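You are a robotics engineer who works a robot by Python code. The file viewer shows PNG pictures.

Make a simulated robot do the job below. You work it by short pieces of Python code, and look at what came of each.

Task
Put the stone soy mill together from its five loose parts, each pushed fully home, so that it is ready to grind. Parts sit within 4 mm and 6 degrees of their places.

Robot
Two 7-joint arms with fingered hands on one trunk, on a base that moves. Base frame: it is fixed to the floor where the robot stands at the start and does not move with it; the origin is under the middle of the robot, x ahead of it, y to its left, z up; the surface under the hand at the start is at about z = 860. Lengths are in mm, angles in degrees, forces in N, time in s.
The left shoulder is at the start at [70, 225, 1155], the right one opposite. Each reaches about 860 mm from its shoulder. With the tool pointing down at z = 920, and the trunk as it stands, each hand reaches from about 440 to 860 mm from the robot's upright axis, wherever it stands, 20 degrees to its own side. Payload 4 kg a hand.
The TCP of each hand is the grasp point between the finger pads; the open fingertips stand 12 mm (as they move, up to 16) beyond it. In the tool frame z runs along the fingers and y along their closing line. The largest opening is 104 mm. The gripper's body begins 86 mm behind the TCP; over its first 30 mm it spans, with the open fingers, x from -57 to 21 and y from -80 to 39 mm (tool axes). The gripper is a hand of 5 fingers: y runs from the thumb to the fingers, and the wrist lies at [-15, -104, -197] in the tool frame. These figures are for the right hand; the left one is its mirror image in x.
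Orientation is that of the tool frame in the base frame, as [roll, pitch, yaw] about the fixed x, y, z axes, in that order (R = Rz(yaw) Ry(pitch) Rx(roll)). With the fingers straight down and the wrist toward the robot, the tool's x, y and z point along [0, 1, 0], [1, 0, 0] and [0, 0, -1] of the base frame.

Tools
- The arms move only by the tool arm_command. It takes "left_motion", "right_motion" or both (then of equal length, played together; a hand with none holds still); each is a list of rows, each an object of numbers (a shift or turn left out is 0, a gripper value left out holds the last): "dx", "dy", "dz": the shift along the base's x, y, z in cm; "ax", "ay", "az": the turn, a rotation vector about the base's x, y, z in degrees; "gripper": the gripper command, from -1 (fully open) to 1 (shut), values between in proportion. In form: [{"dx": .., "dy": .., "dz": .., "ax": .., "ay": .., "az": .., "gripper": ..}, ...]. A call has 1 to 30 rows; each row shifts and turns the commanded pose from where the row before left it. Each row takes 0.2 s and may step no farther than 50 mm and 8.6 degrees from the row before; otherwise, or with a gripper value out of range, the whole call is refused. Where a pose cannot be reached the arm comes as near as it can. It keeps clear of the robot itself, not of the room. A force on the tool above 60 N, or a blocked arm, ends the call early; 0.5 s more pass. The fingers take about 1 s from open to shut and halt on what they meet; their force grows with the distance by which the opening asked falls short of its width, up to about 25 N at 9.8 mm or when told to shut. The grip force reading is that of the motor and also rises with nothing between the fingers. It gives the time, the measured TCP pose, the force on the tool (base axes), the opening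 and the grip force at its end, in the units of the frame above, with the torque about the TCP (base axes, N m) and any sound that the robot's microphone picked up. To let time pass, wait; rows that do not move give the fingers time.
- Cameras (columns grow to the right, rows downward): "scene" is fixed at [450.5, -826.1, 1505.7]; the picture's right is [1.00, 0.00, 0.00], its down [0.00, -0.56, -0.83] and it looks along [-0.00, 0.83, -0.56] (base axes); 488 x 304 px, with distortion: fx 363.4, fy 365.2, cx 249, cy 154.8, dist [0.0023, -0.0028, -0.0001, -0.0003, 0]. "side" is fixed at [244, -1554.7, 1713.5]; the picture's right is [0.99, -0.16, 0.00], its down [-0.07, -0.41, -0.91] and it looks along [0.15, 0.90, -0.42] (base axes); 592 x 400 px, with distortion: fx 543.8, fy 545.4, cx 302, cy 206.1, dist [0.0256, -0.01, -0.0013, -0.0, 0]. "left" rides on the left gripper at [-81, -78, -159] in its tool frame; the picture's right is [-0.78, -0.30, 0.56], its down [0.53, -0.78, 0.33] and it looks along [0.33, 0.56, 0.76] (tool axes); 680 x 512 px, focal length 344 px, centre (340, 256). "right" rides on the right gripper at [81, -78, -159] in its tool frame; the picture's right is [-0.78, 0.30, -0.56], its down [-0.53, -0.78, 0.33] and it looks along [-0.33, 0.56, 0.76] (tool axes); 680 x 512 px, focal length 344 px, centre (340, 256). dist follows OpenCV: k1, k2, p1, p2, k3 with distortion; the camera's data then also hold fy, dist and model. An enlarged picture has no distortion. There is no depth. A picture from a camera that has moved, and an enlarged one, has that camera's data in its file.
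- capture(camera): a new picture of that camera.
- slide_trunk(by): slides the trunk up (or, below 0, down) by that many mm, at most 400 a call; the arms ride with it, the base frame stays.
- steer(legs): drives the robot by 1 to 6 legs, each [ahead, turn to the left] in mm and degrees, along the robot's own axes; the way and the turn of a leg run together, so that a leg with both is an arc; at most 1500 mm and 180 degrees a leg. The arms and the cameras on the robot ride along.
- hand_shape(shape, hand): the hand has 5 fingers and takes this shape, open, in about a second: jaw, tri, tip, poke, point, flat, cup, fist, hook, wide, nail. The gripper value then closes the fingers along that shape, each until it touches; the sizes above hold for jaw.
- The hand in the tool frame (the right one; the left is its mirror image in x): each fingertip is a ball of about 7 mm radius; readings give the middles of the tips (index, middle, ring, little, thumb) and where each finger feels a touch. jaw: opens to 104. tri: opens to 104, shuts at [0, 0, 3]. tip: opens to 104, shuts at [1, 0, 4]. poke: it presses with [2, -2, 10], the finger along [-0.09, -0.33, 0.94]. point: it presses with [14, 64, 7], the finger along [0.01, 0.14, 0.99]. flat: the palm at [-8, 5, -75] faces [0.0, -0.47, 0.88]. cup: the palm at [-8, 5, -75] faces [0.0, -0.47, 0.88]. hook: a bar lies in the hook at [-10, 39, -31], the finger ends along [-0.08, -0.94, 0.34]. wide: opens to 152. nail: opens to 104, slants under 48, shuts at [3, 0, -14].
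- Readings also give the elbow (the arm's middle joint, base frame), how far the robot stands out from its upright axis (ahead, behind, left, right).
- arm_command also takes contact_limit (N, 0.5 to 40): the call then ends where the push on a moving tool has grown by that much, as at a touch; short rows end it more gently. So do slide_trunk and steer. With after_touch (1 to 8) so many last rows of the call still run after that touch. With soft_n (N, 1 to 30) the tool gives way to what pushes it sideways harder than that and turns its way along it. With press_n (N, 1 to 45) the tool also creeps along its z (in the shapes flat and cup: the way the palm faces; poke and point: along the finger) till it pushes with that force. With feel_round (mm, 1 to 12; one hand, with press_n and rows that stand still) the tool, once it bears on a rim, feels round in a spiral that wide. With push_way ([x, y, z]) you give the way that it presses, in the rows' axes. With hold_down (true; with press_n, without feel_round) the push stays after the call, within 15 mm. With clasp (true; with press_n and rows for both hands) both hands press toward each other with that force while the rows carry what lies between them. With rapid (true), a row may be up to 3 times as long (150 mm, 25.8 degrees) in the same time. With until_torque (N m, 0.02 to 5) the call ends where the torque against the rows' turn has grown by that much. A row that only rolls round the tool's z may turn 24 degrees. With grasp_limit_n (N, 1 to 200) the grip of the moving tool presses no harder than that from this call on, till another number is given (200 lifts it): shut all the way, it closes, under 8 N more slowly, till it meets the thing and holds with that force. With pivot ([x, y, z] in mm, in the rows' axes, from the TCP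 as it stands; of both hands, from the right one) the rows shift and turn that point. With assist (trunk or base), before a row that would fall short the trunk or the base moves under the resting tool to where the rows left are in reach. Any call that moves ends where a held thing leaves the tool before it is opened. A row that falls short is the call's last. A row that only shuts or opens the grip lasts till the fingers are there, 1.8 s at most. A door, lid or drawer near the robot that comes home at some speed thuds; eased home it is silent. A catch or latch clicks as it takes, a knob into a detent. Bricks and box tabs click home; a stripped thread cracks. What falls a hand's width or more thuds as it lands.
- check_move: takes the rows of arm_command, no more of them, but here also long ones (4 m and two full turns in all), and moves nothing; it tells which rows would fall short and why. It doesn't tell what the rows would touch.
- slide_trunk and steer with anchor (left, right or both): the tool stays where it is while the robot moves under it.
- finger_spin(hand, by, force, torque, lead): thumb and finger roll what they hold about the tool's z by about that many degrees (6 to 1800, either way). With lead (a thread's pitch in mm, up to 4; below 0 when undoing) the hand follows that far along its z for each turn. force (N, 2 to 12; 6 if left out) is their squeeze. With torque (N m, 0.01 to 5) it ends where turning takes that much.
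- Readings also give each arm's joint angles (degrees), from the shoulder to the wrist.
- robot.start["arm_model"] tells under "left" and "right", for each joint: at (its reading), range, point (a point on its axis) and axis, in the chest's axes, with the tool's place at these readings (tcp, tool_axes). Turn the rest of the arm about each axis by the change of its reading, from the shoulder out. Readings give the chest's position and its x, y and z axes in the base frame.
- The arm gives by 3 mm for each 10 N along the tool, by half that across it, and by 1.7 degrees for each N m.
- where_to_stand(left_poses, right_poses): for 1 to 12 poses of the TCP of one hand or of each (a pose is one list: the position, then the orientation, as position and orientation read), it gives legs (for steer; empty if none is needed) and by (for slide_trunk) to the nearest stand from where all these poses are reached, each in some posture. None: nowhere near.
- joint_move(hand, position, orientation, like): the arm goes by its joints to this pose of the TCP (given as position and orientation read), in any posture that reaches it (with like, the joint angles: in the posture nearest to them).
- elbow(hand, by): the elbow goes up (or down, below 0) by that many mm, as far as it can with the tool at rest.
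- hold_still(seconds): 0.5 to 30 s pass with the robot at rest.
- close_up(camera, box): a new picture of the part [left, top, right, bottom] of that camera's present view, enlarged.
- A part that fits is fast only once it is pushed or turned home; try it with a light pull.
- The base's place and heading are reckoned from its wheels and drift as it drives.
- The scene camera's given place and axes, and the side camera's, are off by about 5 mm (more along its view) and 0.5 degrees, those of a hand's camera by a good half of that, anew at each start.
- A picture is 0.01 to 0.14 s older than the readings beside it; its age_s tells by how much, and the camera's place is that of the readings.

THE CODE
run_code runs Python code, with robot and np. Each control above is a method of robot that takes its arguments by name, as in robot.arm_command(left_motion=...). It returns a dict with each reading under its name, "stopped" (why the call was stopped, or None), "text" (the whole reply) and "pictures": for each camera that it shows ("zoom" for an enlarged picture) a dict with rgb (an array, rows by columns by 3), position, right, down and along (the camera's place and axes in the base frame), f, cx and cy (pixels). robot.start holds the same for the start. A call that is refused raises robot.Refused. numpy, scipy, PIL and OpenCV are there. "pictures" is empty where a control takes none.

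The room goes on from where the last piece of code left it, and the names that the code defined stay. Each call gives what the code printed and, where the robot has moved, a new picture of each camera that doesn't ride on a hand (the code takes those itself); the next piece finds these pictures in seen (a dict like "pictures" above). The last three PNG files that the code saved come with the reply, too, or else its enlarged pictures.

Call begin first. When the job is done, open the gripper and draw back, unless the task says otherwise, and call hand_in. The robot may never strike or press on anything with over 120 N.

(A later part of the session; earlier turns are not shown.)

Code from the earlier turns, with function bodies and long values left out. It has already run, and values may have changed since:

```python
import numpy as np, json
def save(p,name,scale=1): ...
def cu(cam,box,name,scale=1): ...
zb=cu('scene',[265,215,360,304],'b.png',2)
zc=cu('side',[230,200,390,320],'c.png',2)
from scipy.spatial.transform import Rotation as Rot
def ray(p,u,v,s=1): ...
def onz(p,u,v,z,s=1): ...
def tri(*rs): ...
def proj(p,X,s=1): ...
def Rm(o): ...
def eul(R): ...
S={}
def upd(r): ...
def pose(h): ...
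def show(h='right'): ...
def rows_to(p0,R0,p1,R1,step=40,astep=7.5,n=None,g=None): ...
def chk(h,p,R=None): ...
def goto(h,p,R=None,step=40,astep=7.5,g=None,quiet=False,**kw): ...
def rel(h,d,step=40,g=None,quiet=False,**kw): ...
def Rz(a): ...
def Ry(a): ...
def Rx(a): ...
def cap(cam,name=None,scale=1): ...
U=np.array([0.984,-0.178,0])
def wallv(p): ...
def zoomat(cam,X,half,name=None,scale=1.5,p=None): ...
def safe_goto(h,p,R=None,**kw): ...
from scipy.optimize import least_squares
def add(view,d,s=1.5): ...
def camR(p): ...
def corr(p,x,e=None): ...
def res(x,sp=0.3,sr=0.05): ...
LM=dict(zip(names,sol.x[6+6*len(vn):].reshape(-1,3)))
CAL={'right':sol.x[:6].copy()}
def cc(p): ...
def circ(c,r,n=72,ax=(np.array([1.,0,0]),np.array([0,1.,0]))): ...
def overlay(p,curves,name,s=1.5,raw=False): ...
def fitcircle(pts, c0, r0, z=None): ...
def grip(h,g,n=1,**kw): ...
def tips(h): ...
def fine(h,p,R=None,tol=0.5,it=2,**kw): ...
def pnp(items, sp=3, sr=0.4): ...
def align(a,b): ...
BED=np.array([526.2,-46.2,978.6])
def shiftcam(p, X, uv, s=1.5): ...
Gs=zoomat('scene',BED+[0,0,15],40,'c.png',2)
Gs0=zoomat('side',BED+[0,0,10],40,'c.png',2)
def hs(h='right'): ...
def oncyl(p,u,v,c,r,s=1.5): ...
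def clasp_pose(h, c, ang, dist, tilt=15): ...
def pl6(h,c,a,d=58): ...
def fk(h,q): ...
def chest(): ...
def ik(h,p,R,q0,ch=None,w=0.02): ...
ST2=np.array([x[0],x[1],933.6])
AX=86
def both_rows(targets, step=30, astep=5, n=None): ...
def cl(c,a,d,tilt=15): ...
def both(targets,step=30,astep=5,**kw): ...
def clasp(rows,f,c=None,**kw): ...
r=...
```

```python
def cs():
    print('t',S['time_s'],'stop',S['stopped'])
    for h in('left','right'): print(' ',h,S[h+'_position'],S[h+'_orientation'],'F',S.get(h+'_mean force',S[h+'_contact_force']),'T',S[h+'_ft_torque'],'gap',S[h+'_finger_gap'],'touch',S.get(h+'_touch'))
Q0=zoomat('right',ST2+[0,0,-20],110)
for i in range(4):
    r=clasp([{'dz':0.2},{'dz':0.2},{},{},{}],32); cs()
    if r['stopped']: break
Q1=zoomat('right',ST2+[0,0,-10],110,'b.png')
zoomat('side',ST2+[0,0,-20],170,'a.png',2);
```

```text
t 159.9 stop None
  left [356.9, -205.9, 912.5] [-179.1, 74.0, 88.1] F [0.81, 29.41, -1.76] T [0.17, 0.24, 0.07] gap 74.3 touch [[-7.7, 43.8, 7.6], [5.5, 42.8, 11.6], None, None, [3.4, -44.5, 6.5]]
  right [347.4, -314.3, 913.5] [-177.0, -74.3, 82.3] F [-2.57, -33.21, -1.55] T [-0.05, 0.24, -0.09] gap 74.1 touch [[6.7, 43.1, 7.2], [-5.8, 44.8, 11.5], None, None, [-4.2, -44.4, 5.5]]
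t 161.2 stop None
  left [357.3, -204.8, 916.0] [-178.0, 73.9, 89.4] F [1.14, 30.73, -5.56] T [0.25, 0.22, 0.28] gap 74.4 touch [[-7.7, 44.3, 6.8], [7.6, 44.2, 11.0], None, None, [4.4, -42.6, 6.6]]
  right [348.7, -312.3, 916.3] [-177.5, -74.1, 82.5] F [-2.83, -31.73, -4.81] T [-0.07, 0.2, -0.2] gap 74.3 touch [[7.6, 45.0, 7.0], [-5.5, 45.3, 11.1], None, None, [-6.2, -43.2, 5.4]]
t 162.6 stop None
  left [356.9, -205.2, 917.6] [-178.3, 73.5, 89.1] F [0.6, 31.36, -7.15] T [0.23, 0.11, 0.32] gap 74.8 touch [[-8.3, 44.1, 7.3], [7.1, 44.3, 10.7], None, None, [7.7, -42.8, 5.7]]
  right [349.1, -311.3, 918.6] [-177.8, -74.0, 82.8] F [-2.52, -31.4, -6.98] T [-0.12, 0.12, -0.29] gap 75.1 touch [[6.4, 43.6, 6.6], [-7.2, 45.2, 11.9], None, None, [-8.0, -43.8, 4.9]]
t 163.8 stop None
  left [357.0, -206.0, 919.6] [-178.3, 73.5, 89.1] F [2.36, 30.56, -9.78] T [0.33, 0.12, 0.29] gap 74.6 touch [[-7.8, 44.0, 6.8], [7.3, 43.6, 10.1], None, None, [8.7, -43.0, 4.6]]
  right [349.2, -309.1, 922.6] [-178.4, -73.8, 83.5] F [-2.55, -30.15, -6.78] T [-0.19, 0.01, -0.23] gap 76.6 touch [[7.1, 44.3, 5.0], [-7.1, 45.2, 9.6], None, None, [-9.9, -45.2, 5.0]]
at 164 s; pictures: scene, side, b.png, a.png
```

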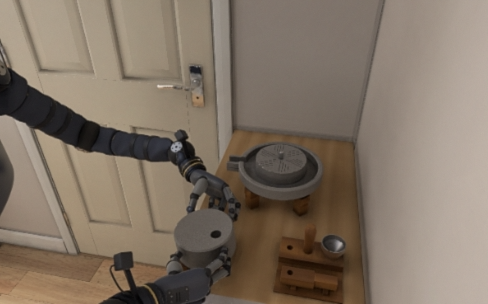

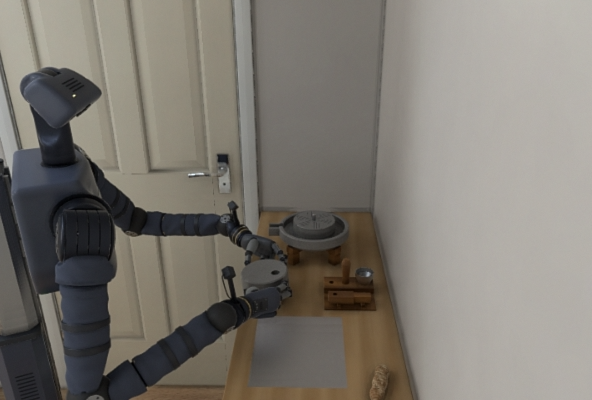

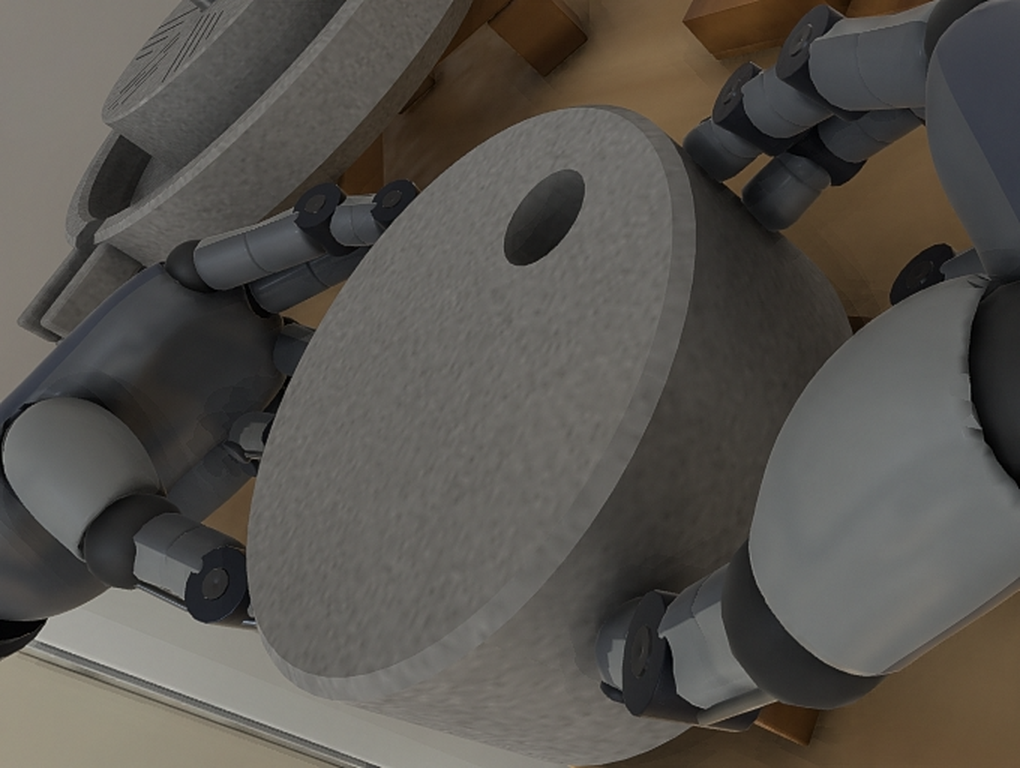

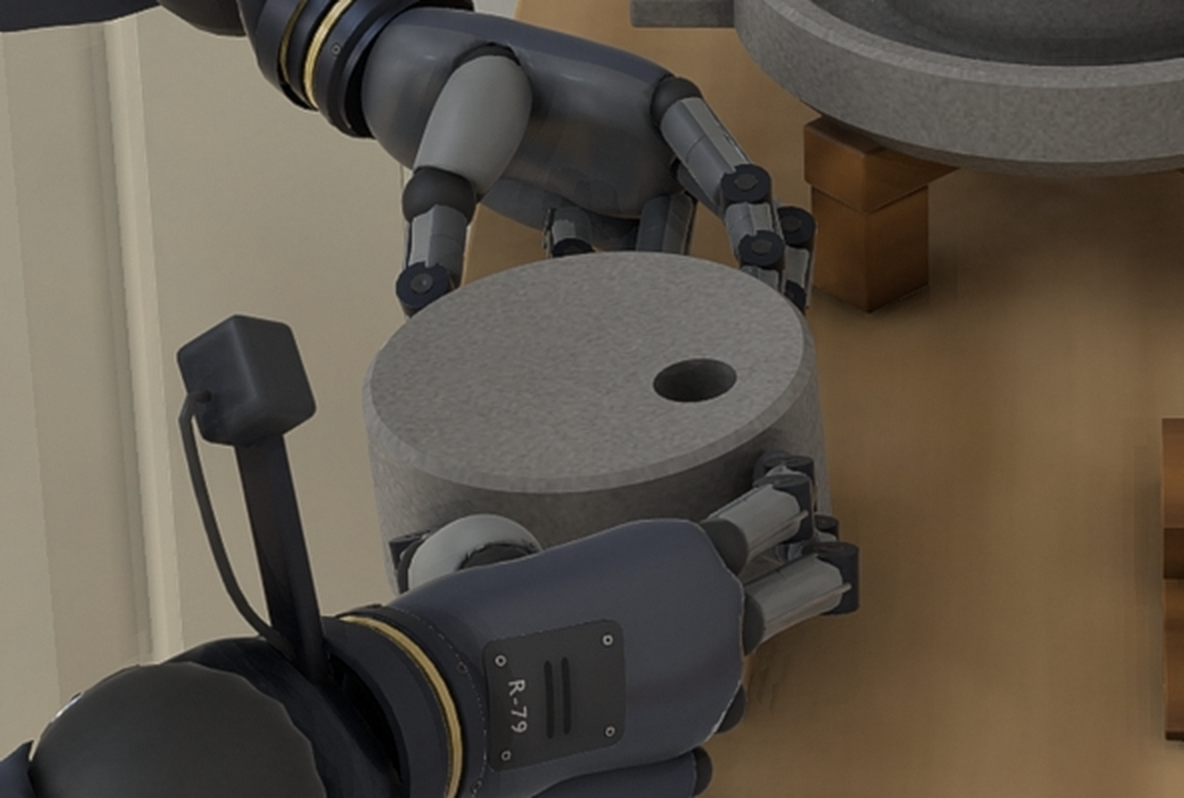

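```python
for i in range(3):
    r=clasp([{'dz':0.2},{'dz':0.2},{},{},{}],32); cs(); print('   tips',S['left_fingertips'][4],S['right_fingertips'][4])
    if r['stopped'] or abs(S['right_fingertips'][4][0])>20: break
Q1=zoomat('right',ST2+[0,0,-10],110,'b.png')
zoomat('side',ST2+[0,0,-20],170,'a.png',2);
Q2=zoomat('left',ST2+[0,0,-10],110,'c.png')
```

```text
t 165.1 stop None
  left [357.4, -206.5, 923.7] [-178.6, 73.4, 88.7] F [2.16, 31.73, -10.67] T [0.33, 0.03, 0.35] gap 74.6 touch [[-7.2, 43.5, 6.9], [8.2, 45.0, 9.6], None, None, [9.2, -43.6, 4.7]]
  right [349.5, -309.3, 924.7] [-178.5, -73.6, 83.4] F [-1.93, -31.52, -8.32] T [-0.21, -0.06, -0.4] gap 77.1 touch [[7.0, 43.6, 5.8], [-7.3, 44.6, 9.9], None, None, [-11.5, -45.0, 4.9]]
   tips [12.1, -45.7, 0.8] [-12.9, -48.0, 1.1]
t 166.2 stop None
  left [356.2, -206.2, 928.0] [-179.0, 73.4, 88.6] F [2.24, 31.71, -10.9] T [0.3, 0.06, 0.38] gap 74.6 touch [[-8.0, 43.3, 6.9], [8.4, 45.5, 9.7], None, None, [11.0, -42.8, 4.9]]
  right [350.1, -309.0, 928.6] [-178.5, -73.6, 83.3] F [-2.45, -32.02, -8.98] T [-0.25, -0.04, -0.39] gap 77.1 touch [[8.5, 44.4, 6.2], [-8.1, 44.0, 9.8], None, None, [-11.8, -44.6, 4.5]]
   tips [12.1, -45.7, 0.8] [-14.0, -47.3, 0.7]
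t 167.4 stop None
  left [356.6, -207.2, 930.6] [-179.0, 73.4, 88.6] F [2.28, 31.99, -10.26] T [0.36, 0.03, 0.4] gap 74.7 touch [[-7.3, 44.3, 7.8], [7.7, 45.1, 10.3], None, None, [10.8, -42.3, 4.5]]
  right [351.2, -309.3, 931.5] [-178.5, -73.6, 83.4] F [-2.08, -31.63, -8.21] T [-0.27, -0.07, -0.32] gap 77.1 touch [[8.1, 43.8, 5.9], [-8.3, 45.2, 9.6], None, None, [-12.0, -44.9, 4.9]]
   tips [12.1, -45.7, 0.8] [-14.0, -47.3, 0.7]
at 167 s; pictures: scene, side, b.png, a.png, c.png
```

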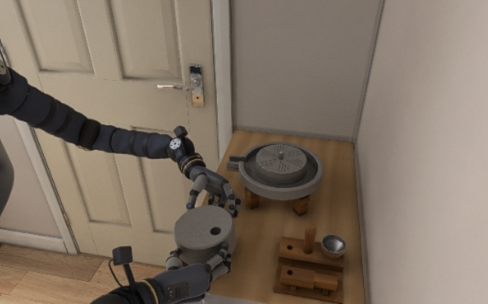

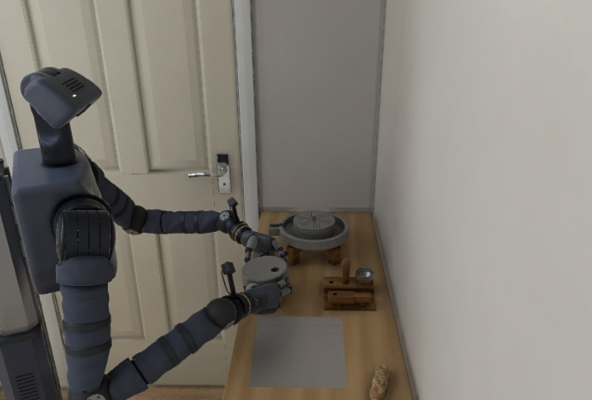

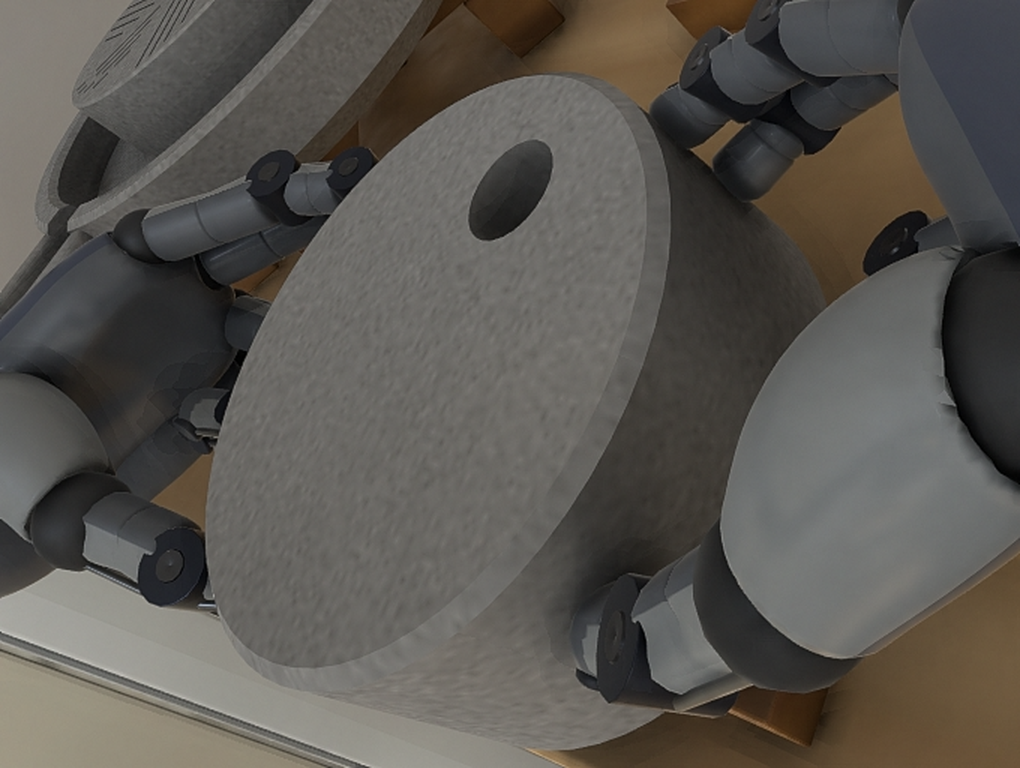

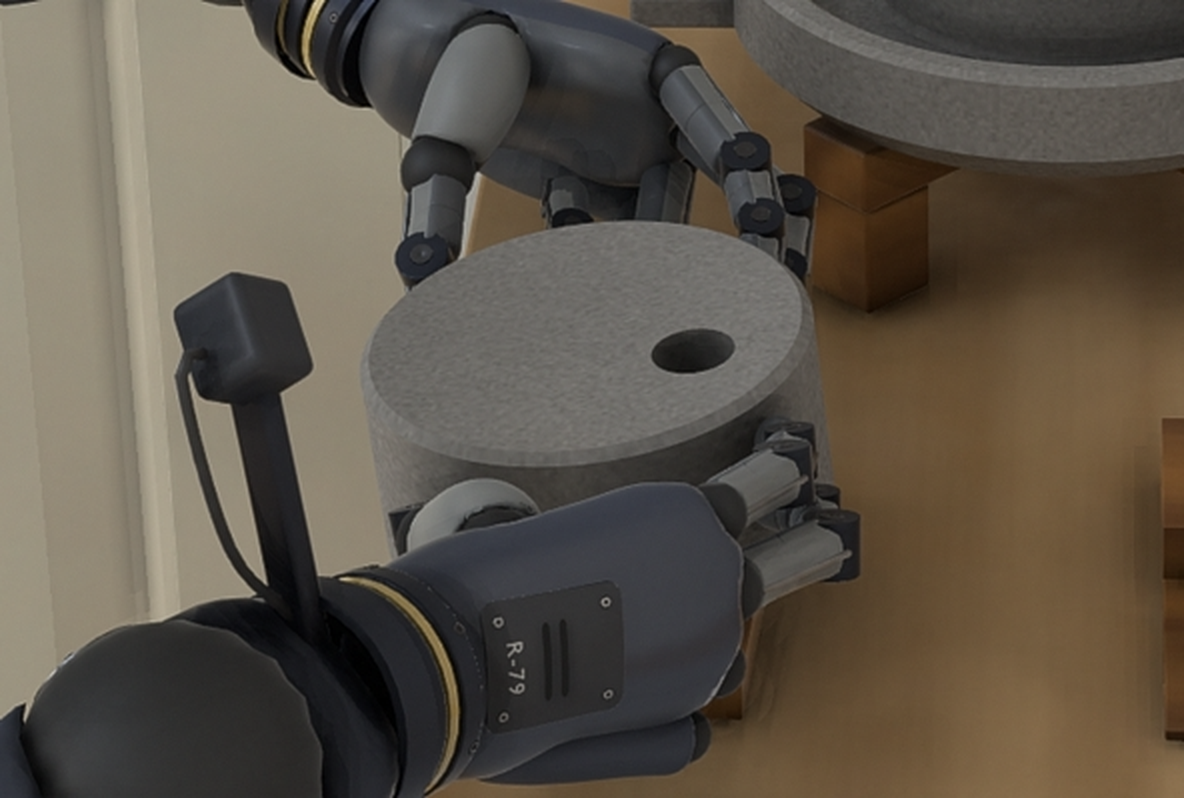

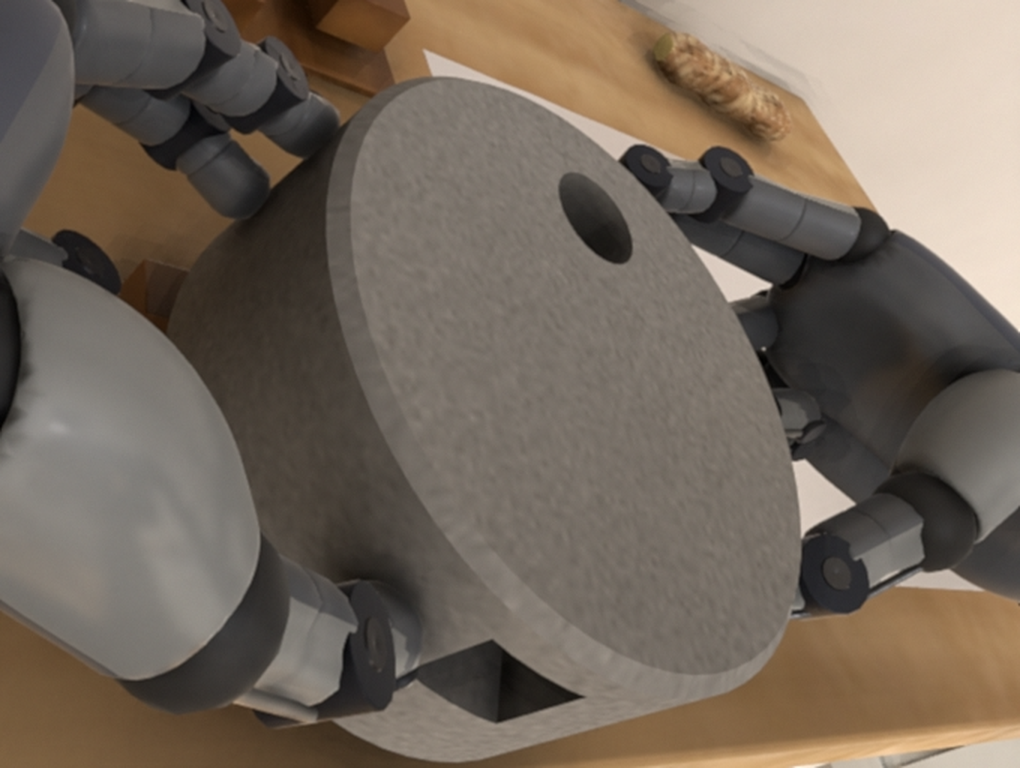

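```python
r=upd(robot.hold_still(seconds=8)); cs()
Q1b=zoomat('right',ST2+[0,0,-10],110,'b.png')
Q2b=zoomat('left',ST2+[0,0,-10],110,'c.png')
def fitdisc(pts,c0,r=62.3,n0=(0,0)):
    # pts: list of (camera,[(u,v)],scale) on a circle of radius r of any tilt
    def f(x):
        n=np.array([x[3]/100,x[4]/100,1]); n/=np.linalg.norm(n); out=[]
        for p,uvs,s in pts:
            for uv in uvs:
                o,d=ray(p,*uv,s); X=o+d*((x[:3]-o)@n)/(d@n); out.append(np.linalg.norm(X-x[:3])-r)
        return out
    s=least_squares(f,[*c0,*n0]); n=np.array([s.x[3]/100,s.x[4]/100,1]); n/=np.linalg.norm(n)
    return s.x[:3],n,np.round(s.fun,1)
c,n,e=fitdisc([(cc(Q1),[(646,195),(625,345),(540,510),(400,634),(305,667),(206,520),(260,325),(400,140),(540,75)],1.5),(cc(Q2),[(350,215),(375,360),(450,510),(580,632),(690,675),(800,520),(745,330),(600,143),(450,80)],1.5)],[350,-260,950])
print(c,n,e,np.degrees(np.arcsin(n[:2])))
```

```text
t 175.4 stop None
  left [356.6, -207.1, 930.6] [-179.0, 73.4, 88.6] F [2.31, 31.95, -10.6] T [0.29, 0.03, 0.36] gap 74.7 touch [[-8.1, 43.7, 6.7], [8.1, 45.0, 9.7], None, None, [11.4, -43.1, 5.2]]
  right [351.3, -309.2, 931.6] [-178.5, -73.6, 83.4] F [-2.45, -31.98, -8.71] T [-0.24, -0.06, -0.37] gap 77.1 touch [[8.4, 43.7, 5.8], [-8.6, 44.1, 9.8], None, None, [-12.2, -44.4, 4.6]]
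[ 348.63 -259.17  950.19] [-0.09  0.01  1.  ] [-1.1  0.1  0.8 -0.3  0.4  0.2  0.1 -0.5 -1.6 -0.4  0.1  0.7 -1.3 -1.5 -1.   0.4  0.8 -0.3] [-5.35  0.31]
at 175 s; pictures: scene, side, b.png, c.png
```

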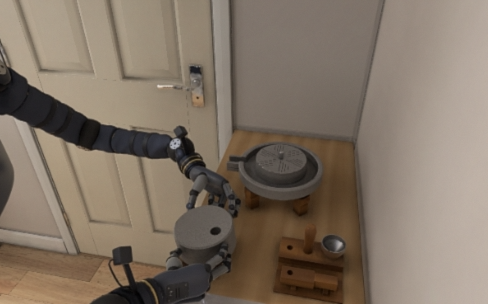

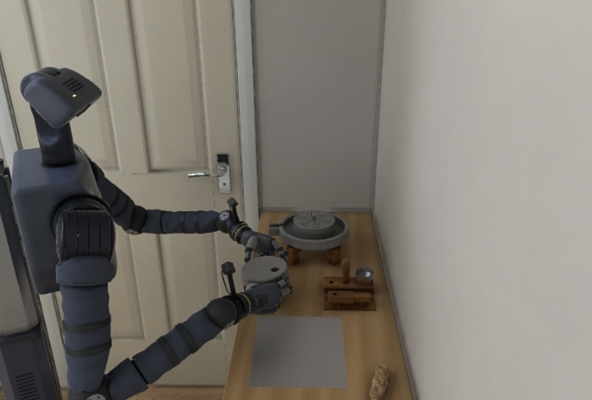

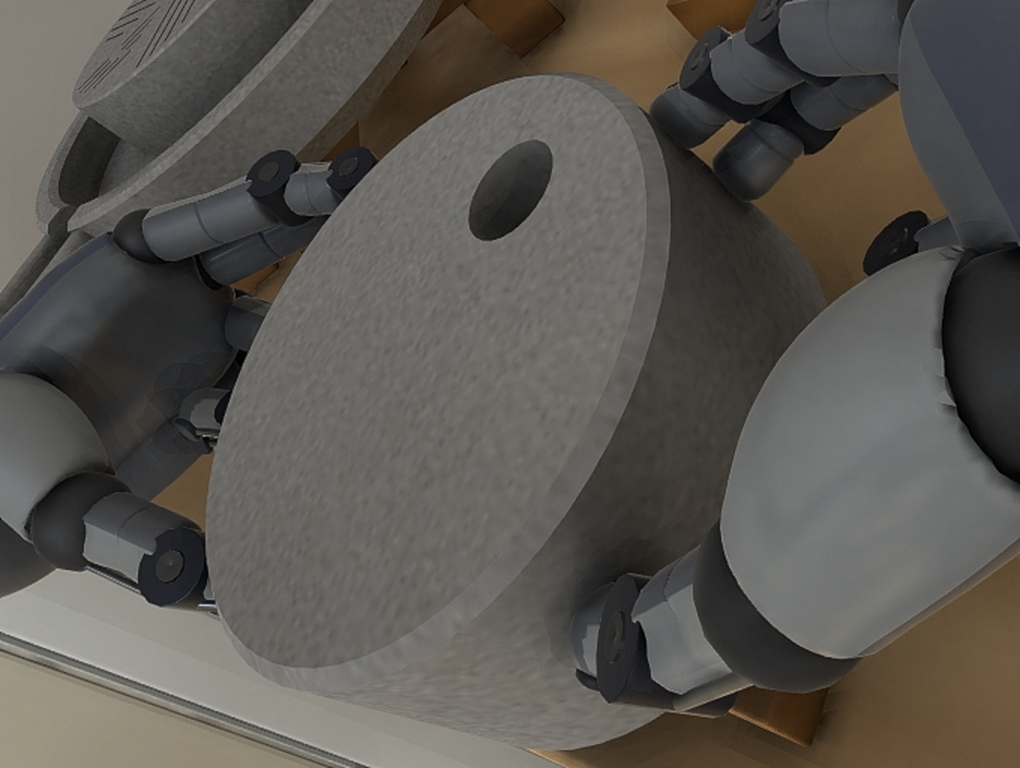

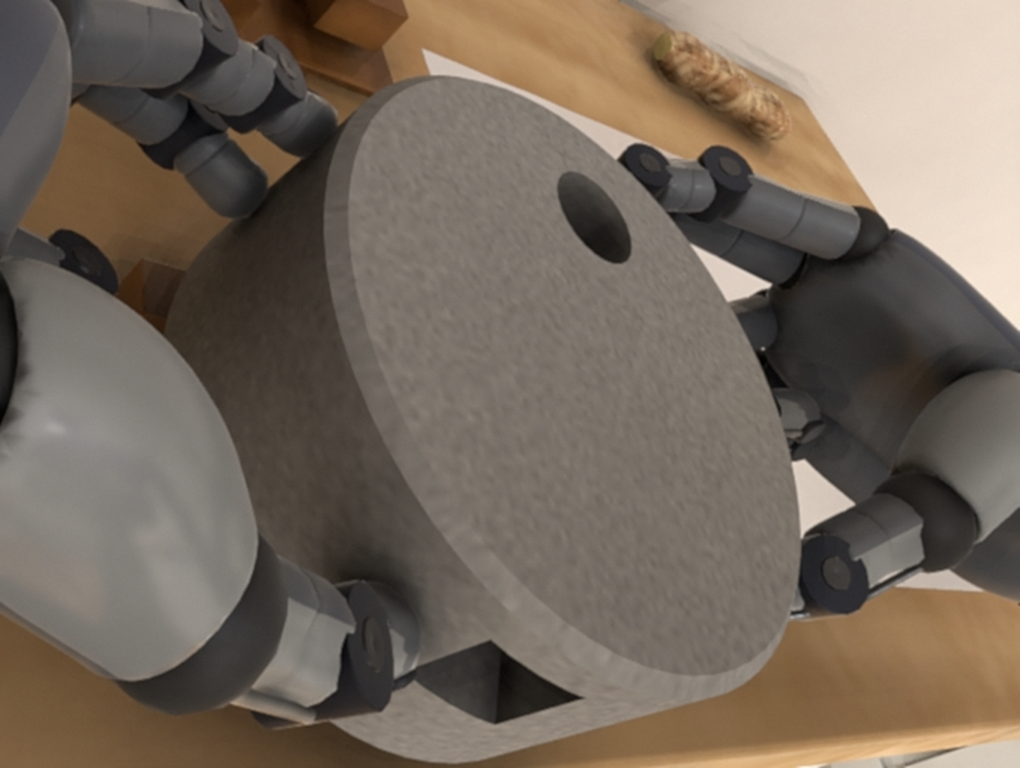

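```python
def mid(): return (pose('left')[0]+pose('right')[0])/2
def carry_check(d,rv):
    c=mid(); Rr=Rot.from_rotvec(rv,degrees=True).as_matrix()
    t={h:(c+np.array(d)+Rr@(pose(h)[0]-c),Rr@pose(h)[1]) for h in('left','right')}
    r=robot.check_move(**both_rows(t,20,4)); ok='every row is in reach' in r['text']
    if not ok: print(r['text'])
    return ok
def carry(d,rv=(0,0,0),n=10,f=32,tail=2,smooth=True,c=None,**kw):
    w=np.ones(n)
    if smooth and n>=6: w[0]=w[-1]=0.35; w[1]=w[-2]=0.7
    w/=w.sum()
    rows=[dict(dx=float(d[0]*k/10),dy=float(d[1]*k/10),dz=float(d[2]*k/10),ax=float(rv[0]*k),ay=float(rv[1]*k),az=float(rv[2]*k)) for k in w]+[{}]*tail
    r=clasp(rows,f,c=c,**kw); cs(); print('  mid',mid(),'elbows',S['left_elbow'],S['right_elbow'],'jR',S['right_joint angles'])
    return r
r=carry([0,0,12],[0.3,5.3,0],n=8)
if not r['stopped'] and carry_check([10,0,110],[0,0,10]):
    r=carry([10,0,110],[0,0,10],n=22)
Q1=zoomat('right',mid()+[0,0,10],110,'b.png')
Q2=zoomat('left',mid()+[0,0,10],110,'c.png')
```

```text
t 177.7 stop None
  left [356.4, -207.4, 942.7] [-161.6, 72.8, 105.6] F [1.66, 32.45, -10.38] T [0.39, -0.01, 0.3] gap 74.8 touch [[-8.0, 44.0, 7.3], [8.0, 45.2, 9.6], None, None, [10.9, -42.9, 5.0]]
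  right [351.2, -309.2, 944.2] [-161.8, -72.7, 67.2] F [-1.52, -31.81, -9.09] T [-0.31, -0.06, -0.34] gap 77.4 touch [[7.5, 45.3, 6.1], [-7.4, 46.0, 10.3], None, None, [-12.4, -45.2, 3.8]]
  mid [ 353.8  -258.3   943.45] elbows [-25.4, 100.2, 965.5] [-36.9, -612.7, 889.8] jR [-9.8, 15.6, 0.3, 124.5, 47.3, -45.2, 55.3]
t 182.7 stop None
  left [361.3, -208.4, 1053.1] [-160.5, 72.3, 116.2] F [-3.31, 31.66, -10.69] T [0.34, 0.08, 0.5] gap 75.6 touch [[-8.2, 44.3, 6.0], [6.9, 45.5, 9.8], None, None, [11.6, -42.8, 5.8]]
  right [373.1, -309.0, 1056.6] [-160.3, -72.7, 75.4] F [3.6, -31.71, -8.73] T [-0.35, -0.12, -0.45] gap 77.5 touch [[7.6, 45.0, 6.2], [-7.5, 45.4, 10.0], None, None, [-13.0, -44.3, 4.9]]
  mid [ 367.2  -258.7  1054.85] elbows [-8.4, 125.0, 996.0] [79.7, -635.2, 913.7] jR [9.3, 24.6, 2.3, 125.7, 59.6, -62.5, 64.2]
at 183 s; pictures: scene, side, b.png, c.png
```

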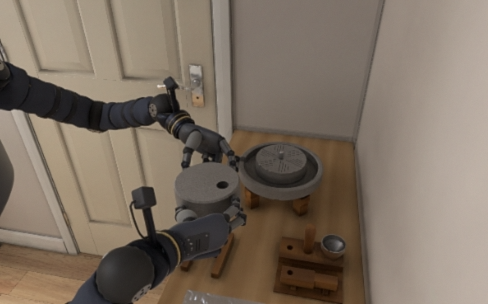

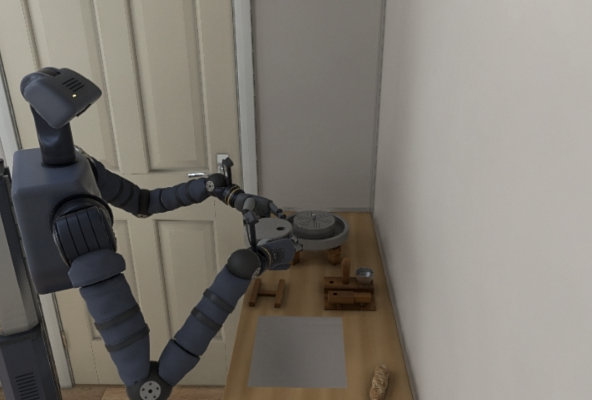

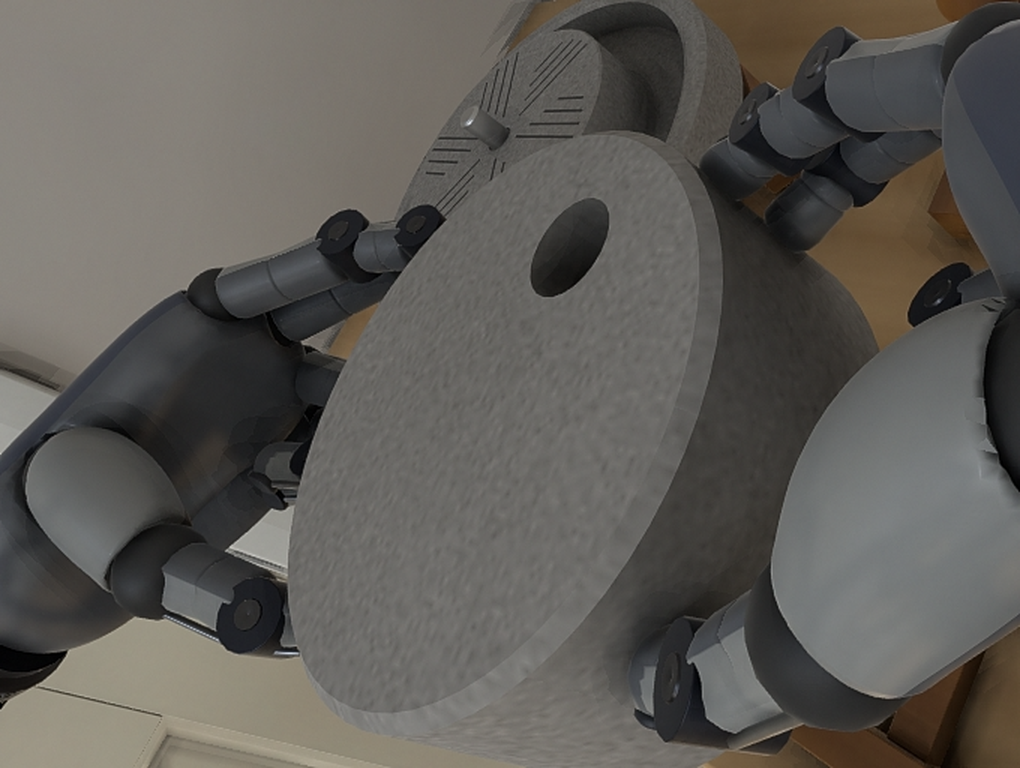

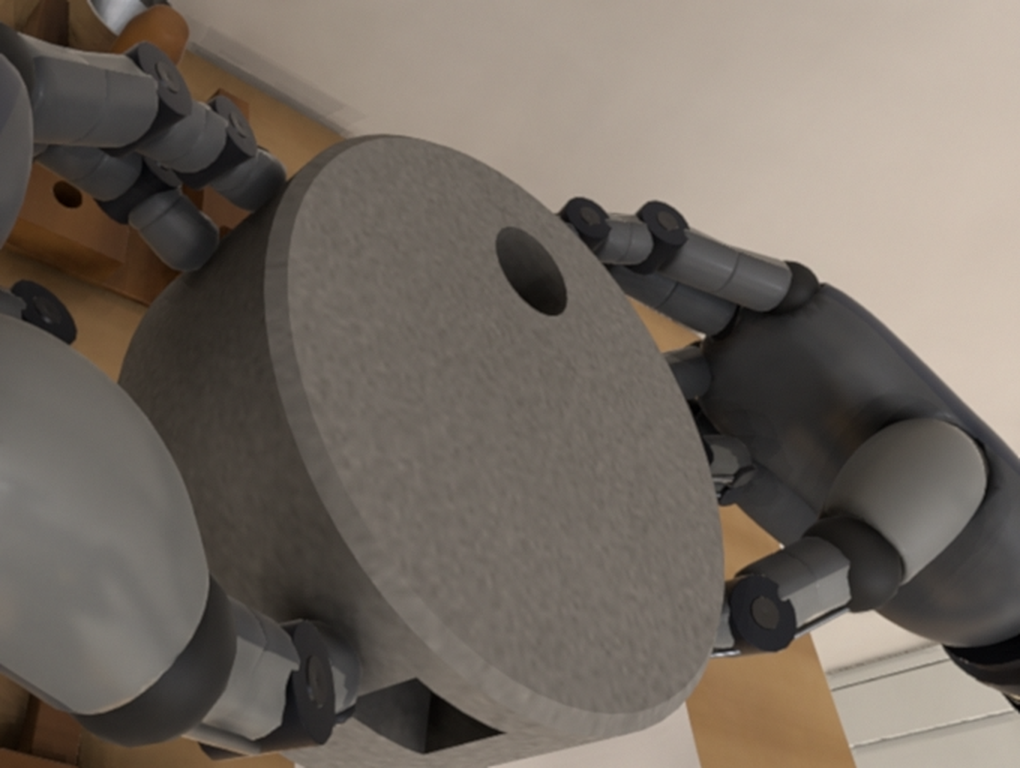

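```python
tgt=np.array([529,-44,1062.])
d=tgt-mid()
if carry_check(d,[0,0,14]):
    d1=d*0.5; d1[2]=d[2]+3
    r=carry(d1,[0,0,8],n=18)
    print('elbow u',np.dot(S['right_elbow'],U))
    if not r['stopped'] and (S['right_elbow'][2]>925 or np.dot(S['right_elbow'],U)<240):
        r=carry(tgt-mid(),[0,0,6],n=18)
        print('elbow u',np.dot(S['right_elbow'],U),'left v',wallv(S['left_elbow']))
Q1=zoomat('right',mid()+[0,0,-25],130,'a.png')
Q2=zoomat('left',mid()+[0,0,-25],130,'b.png')
Q3=zoomat('side',mid()+[0,0,-40],130,'c.png',2)
```

```text
t 186.9 stop None
  left [438.2, -100.1, 1062.3] [-160.2, 72.4, 125.0] F [-7.87, 31.24, -10.5] T [0.41, 0.12, 0.41] gap 76.1 touch [[-8.0, 44.9, 5.9], [7.8, 46.4, 10.2], None, None, [12.1, -42.7, 5.2]]
  right [462.8, -198.8, 1065.3] [-160.9, -72.5, 84.2] F [7.93, -30.62, -8.15] T [-0.33, -0.09, -0.37] gap 77.3 touch [[8.0, 45.1, 6.1], [-8.0, 45.8, 9.6], None, None, [-12.5, -44.7, 3.8]]
  mid [ 450.5  -149.45 1063.8 ] elbows [2.0, 141.7, 1016.4] [178.6, -547.4, 951.5] jR [33.5, 15.7, -12.3, 97.0, 60.7, -60.6, 54.5]
elbow u 273.1796
t 191.1 stop None
  left [513.1, 2.9, 1059.8] [-159.7, 72.3, 131.3] F [-10.56, 30.66, -10.64] T [0.38, 0.14, 0.44] gap 76.1 touch [[-7.9, 44.3, 5.3], [8.9, 46.3, 10.0], None, None, [11.1, -42.9, 5.0]]
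  right [548.9, -91.8, 1061.6] [-160.3, -72.4, 89.5] F [10.57, -29.76, -9.26] T [-0.32, -0.16, -0.36] gap 77.4 touch [[7.4, 44.7, 5.3], [-8.1, 46.8, 9.6], None, None, [-13.4, -44.6, 3.2]]
  mid [ 531.    -44.45 1060.7 ] elbows [44.1, 126.1, 1044.1] [246.8, -449.1, 1033.5] jR [55.4, 2.5, -16.5, 55.0, 68.4, -54.6, 32.7]
elbow u 322.791 left v 131.9322
at 191 s; pictures: scene, side, a.png, b.png, c.png
```

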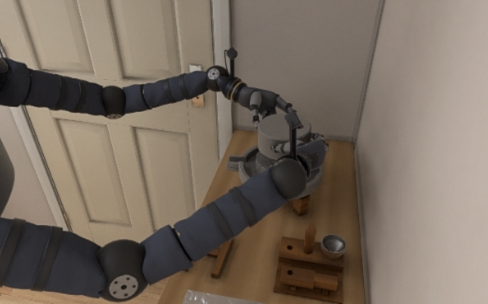

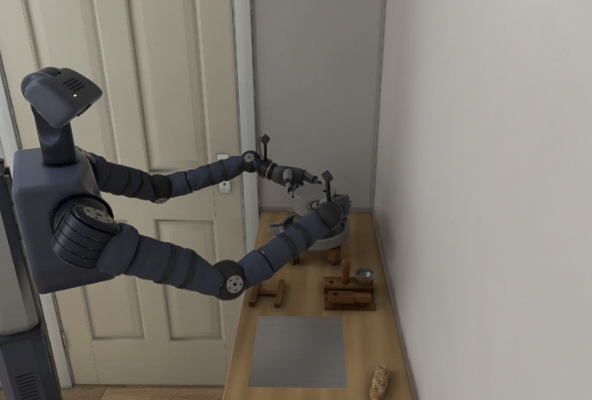

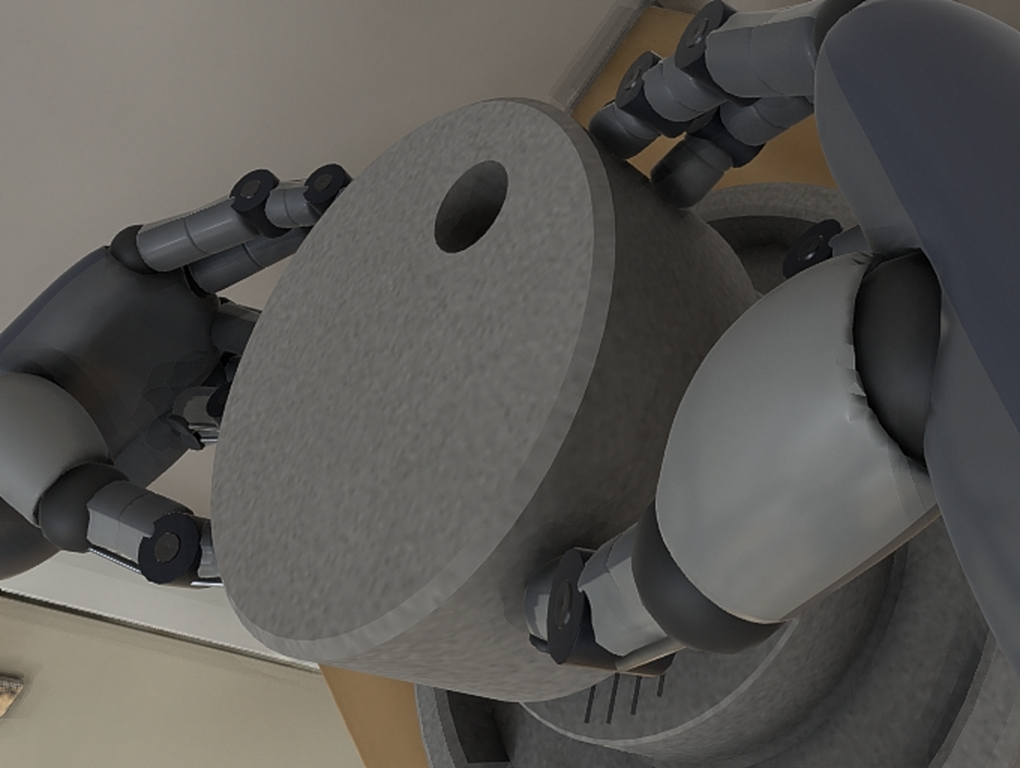

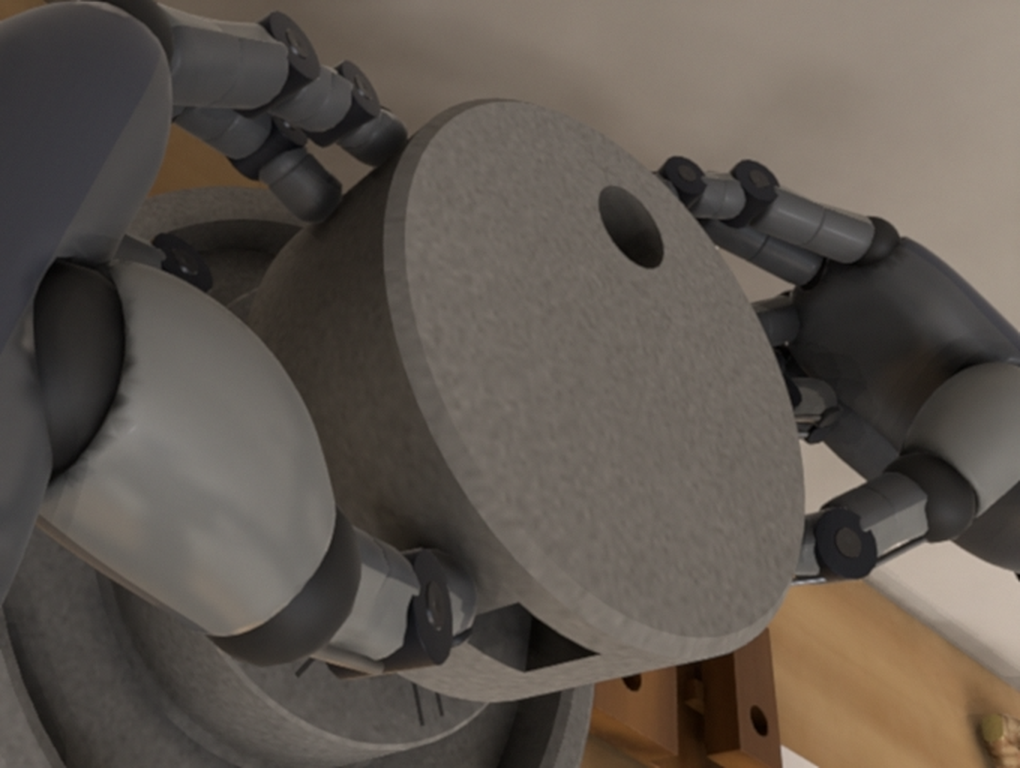

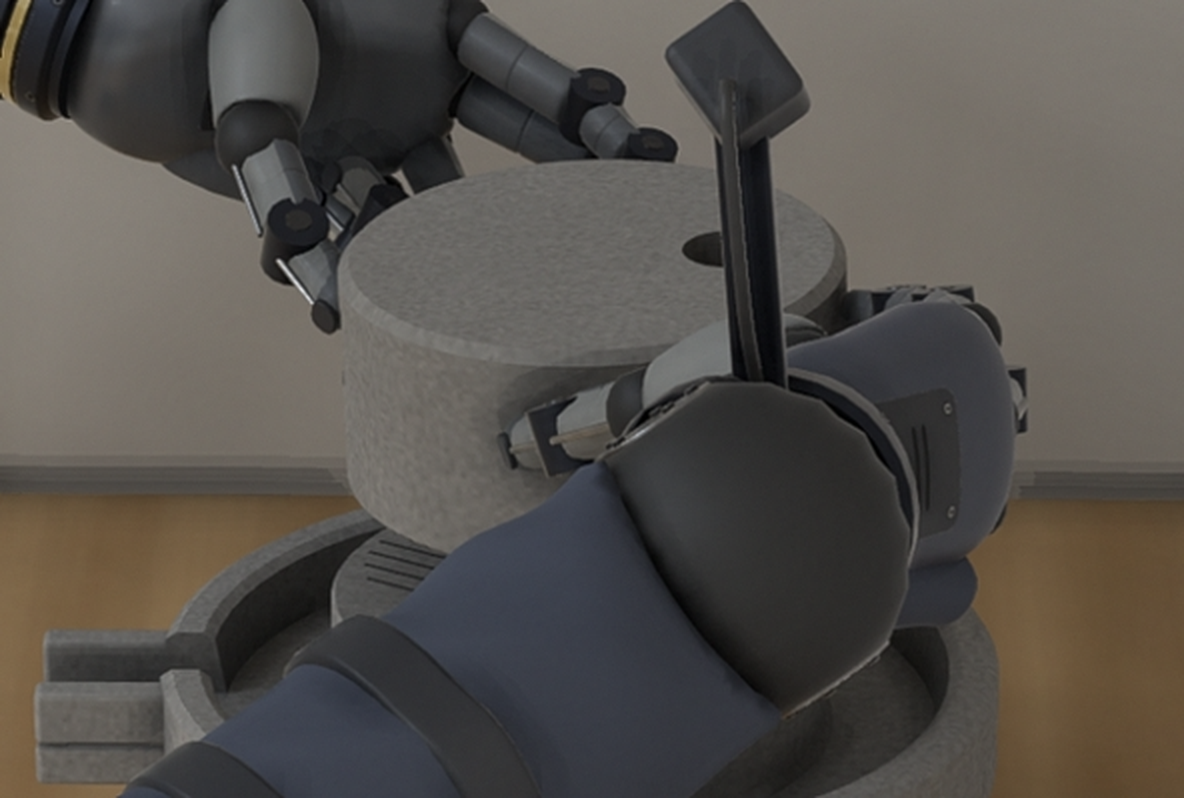

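```python
its=[(Gs0,LM[k],uv,2) for k,uv in dict(gi2=(549,466),go2=(398,428),gi4=(601,503),go4=(601,583),gi5=(647,490),go5=(805,529),gi0=(644,465),go0=(795,429),gi3=(552,492),go3=(394,529),go1=(596,379)).items()]
its+=[(zc,LM[k],uv,2) for k,uv in dict(c1=(716,605),c2=(715,647),c3=(881,607),c4=(883,649),r1=(684,510),p0=(687,730),hole=(758,625),pin=(735,503)).items()]
CAL['side']=pnp(its,6,0.6)
itc=[(Gs,LM[k],uv,2) for k,uv in dict(gi2=(452,378),go2=(287,299),gi3=(447,416),go3=(244,456),gi4=(502,441),go4=(476,570),gi5=(565,427),go5=(746,511),gi0=(568,388),go0=(763,350),bed=(505,405)).items()]
itc+=[(zb,LM[k],uv,2) for k,uv in dict(c1=(277,349),c2=(266,432),c3=(505,385),c4=(499,470),r1=(275,149),p0=(215,527),hole=(331,397),pin=(334,180)).items()]
CAL['scene']=pnp(itc,6,0.6)
Q4=zoomat('scene',mid()+[0,0,-40],130)
c,n,e=fitdisc([(cc(Q1),[(594,220),(570,360),(490,520),(380,613),(290,640),(212,500),(270,300),(380,152),(500,100)],1.5),(cc(Q2),[(404,235),(435,380),(505,515),(600,605),(700,637),(804,500),(750,300),(640,156),(505,101)],1.5),(cc(Q3),[(352,262),(450,328),(570,351),(590,160),(838,255)],2)],[528,-46,1080])
print(c,n,e,np.degrees(np.arcsin(n[:2])))
def stone_curves(c,n):
    a=np.cross([0,1,0],n);a/=np.linalg.norm(a);b=np.cross(n,a)
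    return [circ(c,62.3,ax=(a,b)),circ(c-3*n,65.2,ax=(a,b)),circ(c-59*n,65.2,ax=(a,b)),circ(BED,64),circ(BED-[0,0,1.3],65.2)]+[LM[k][None] for k in LM if k[:2]=='go']
cur=stone_curves(c,n)
overlay(Q1,cur,'a.png');overlay(Q2,cur,'b.png');overlay(Q4,cur,'c.png',2)
```

```text
pnp [11.53 -4.6   3.99  0.23 -0.46 -0.13] [ 1.1  0.7  0.2 -0.2 -0.2 -1.  -0.2  0.1 -0.6  0.1 -0.7  1.3 -0.5  1.3  1.   0.9  0.5 -1.5 -0.4 -1.1 -1.3  0.1 -0.9 -0.4  2.2  0.8 -1.4  0.1  1.6
  0.7 -1.3 -2.2 -0.7 -2.7  1.4  1.5  1.3  1. ]
pnp [ 7.11 -8.09  2.25 -0.1  -0.74 -0.81] [ 1.6  0.6 -0.6  1.2  1.2 -0.1 -2.4 -1.2  1.1 -1.  -1.4 -0.1 -1.9 -0.3 -1.2  0.8 -0.7  1.2  1.6  1.6  1.1 -1.5  1.6 -1.   0.9 -0.5 -1.1  0.7  0.1
  0.8 -0.6 -2.9 -0.7 -0.2  1.   1.7  1.3 -0.6]
[ 529.51  -45.86 1075.03] [-0.04  0.01  1.  ] [-0.9 -0.4  1.5  0.7  2.3  2.  -0.5 -0.5 -2.3  0.9 -0.4  0.2 -0.6 -1.7 -1.7  0.   2.7  1.6 -0.1 -2.7  1.9 -1.3 -0.2] [-2.39  0.33]
at 191 s; pictures: a.png, b.png, c.png
```

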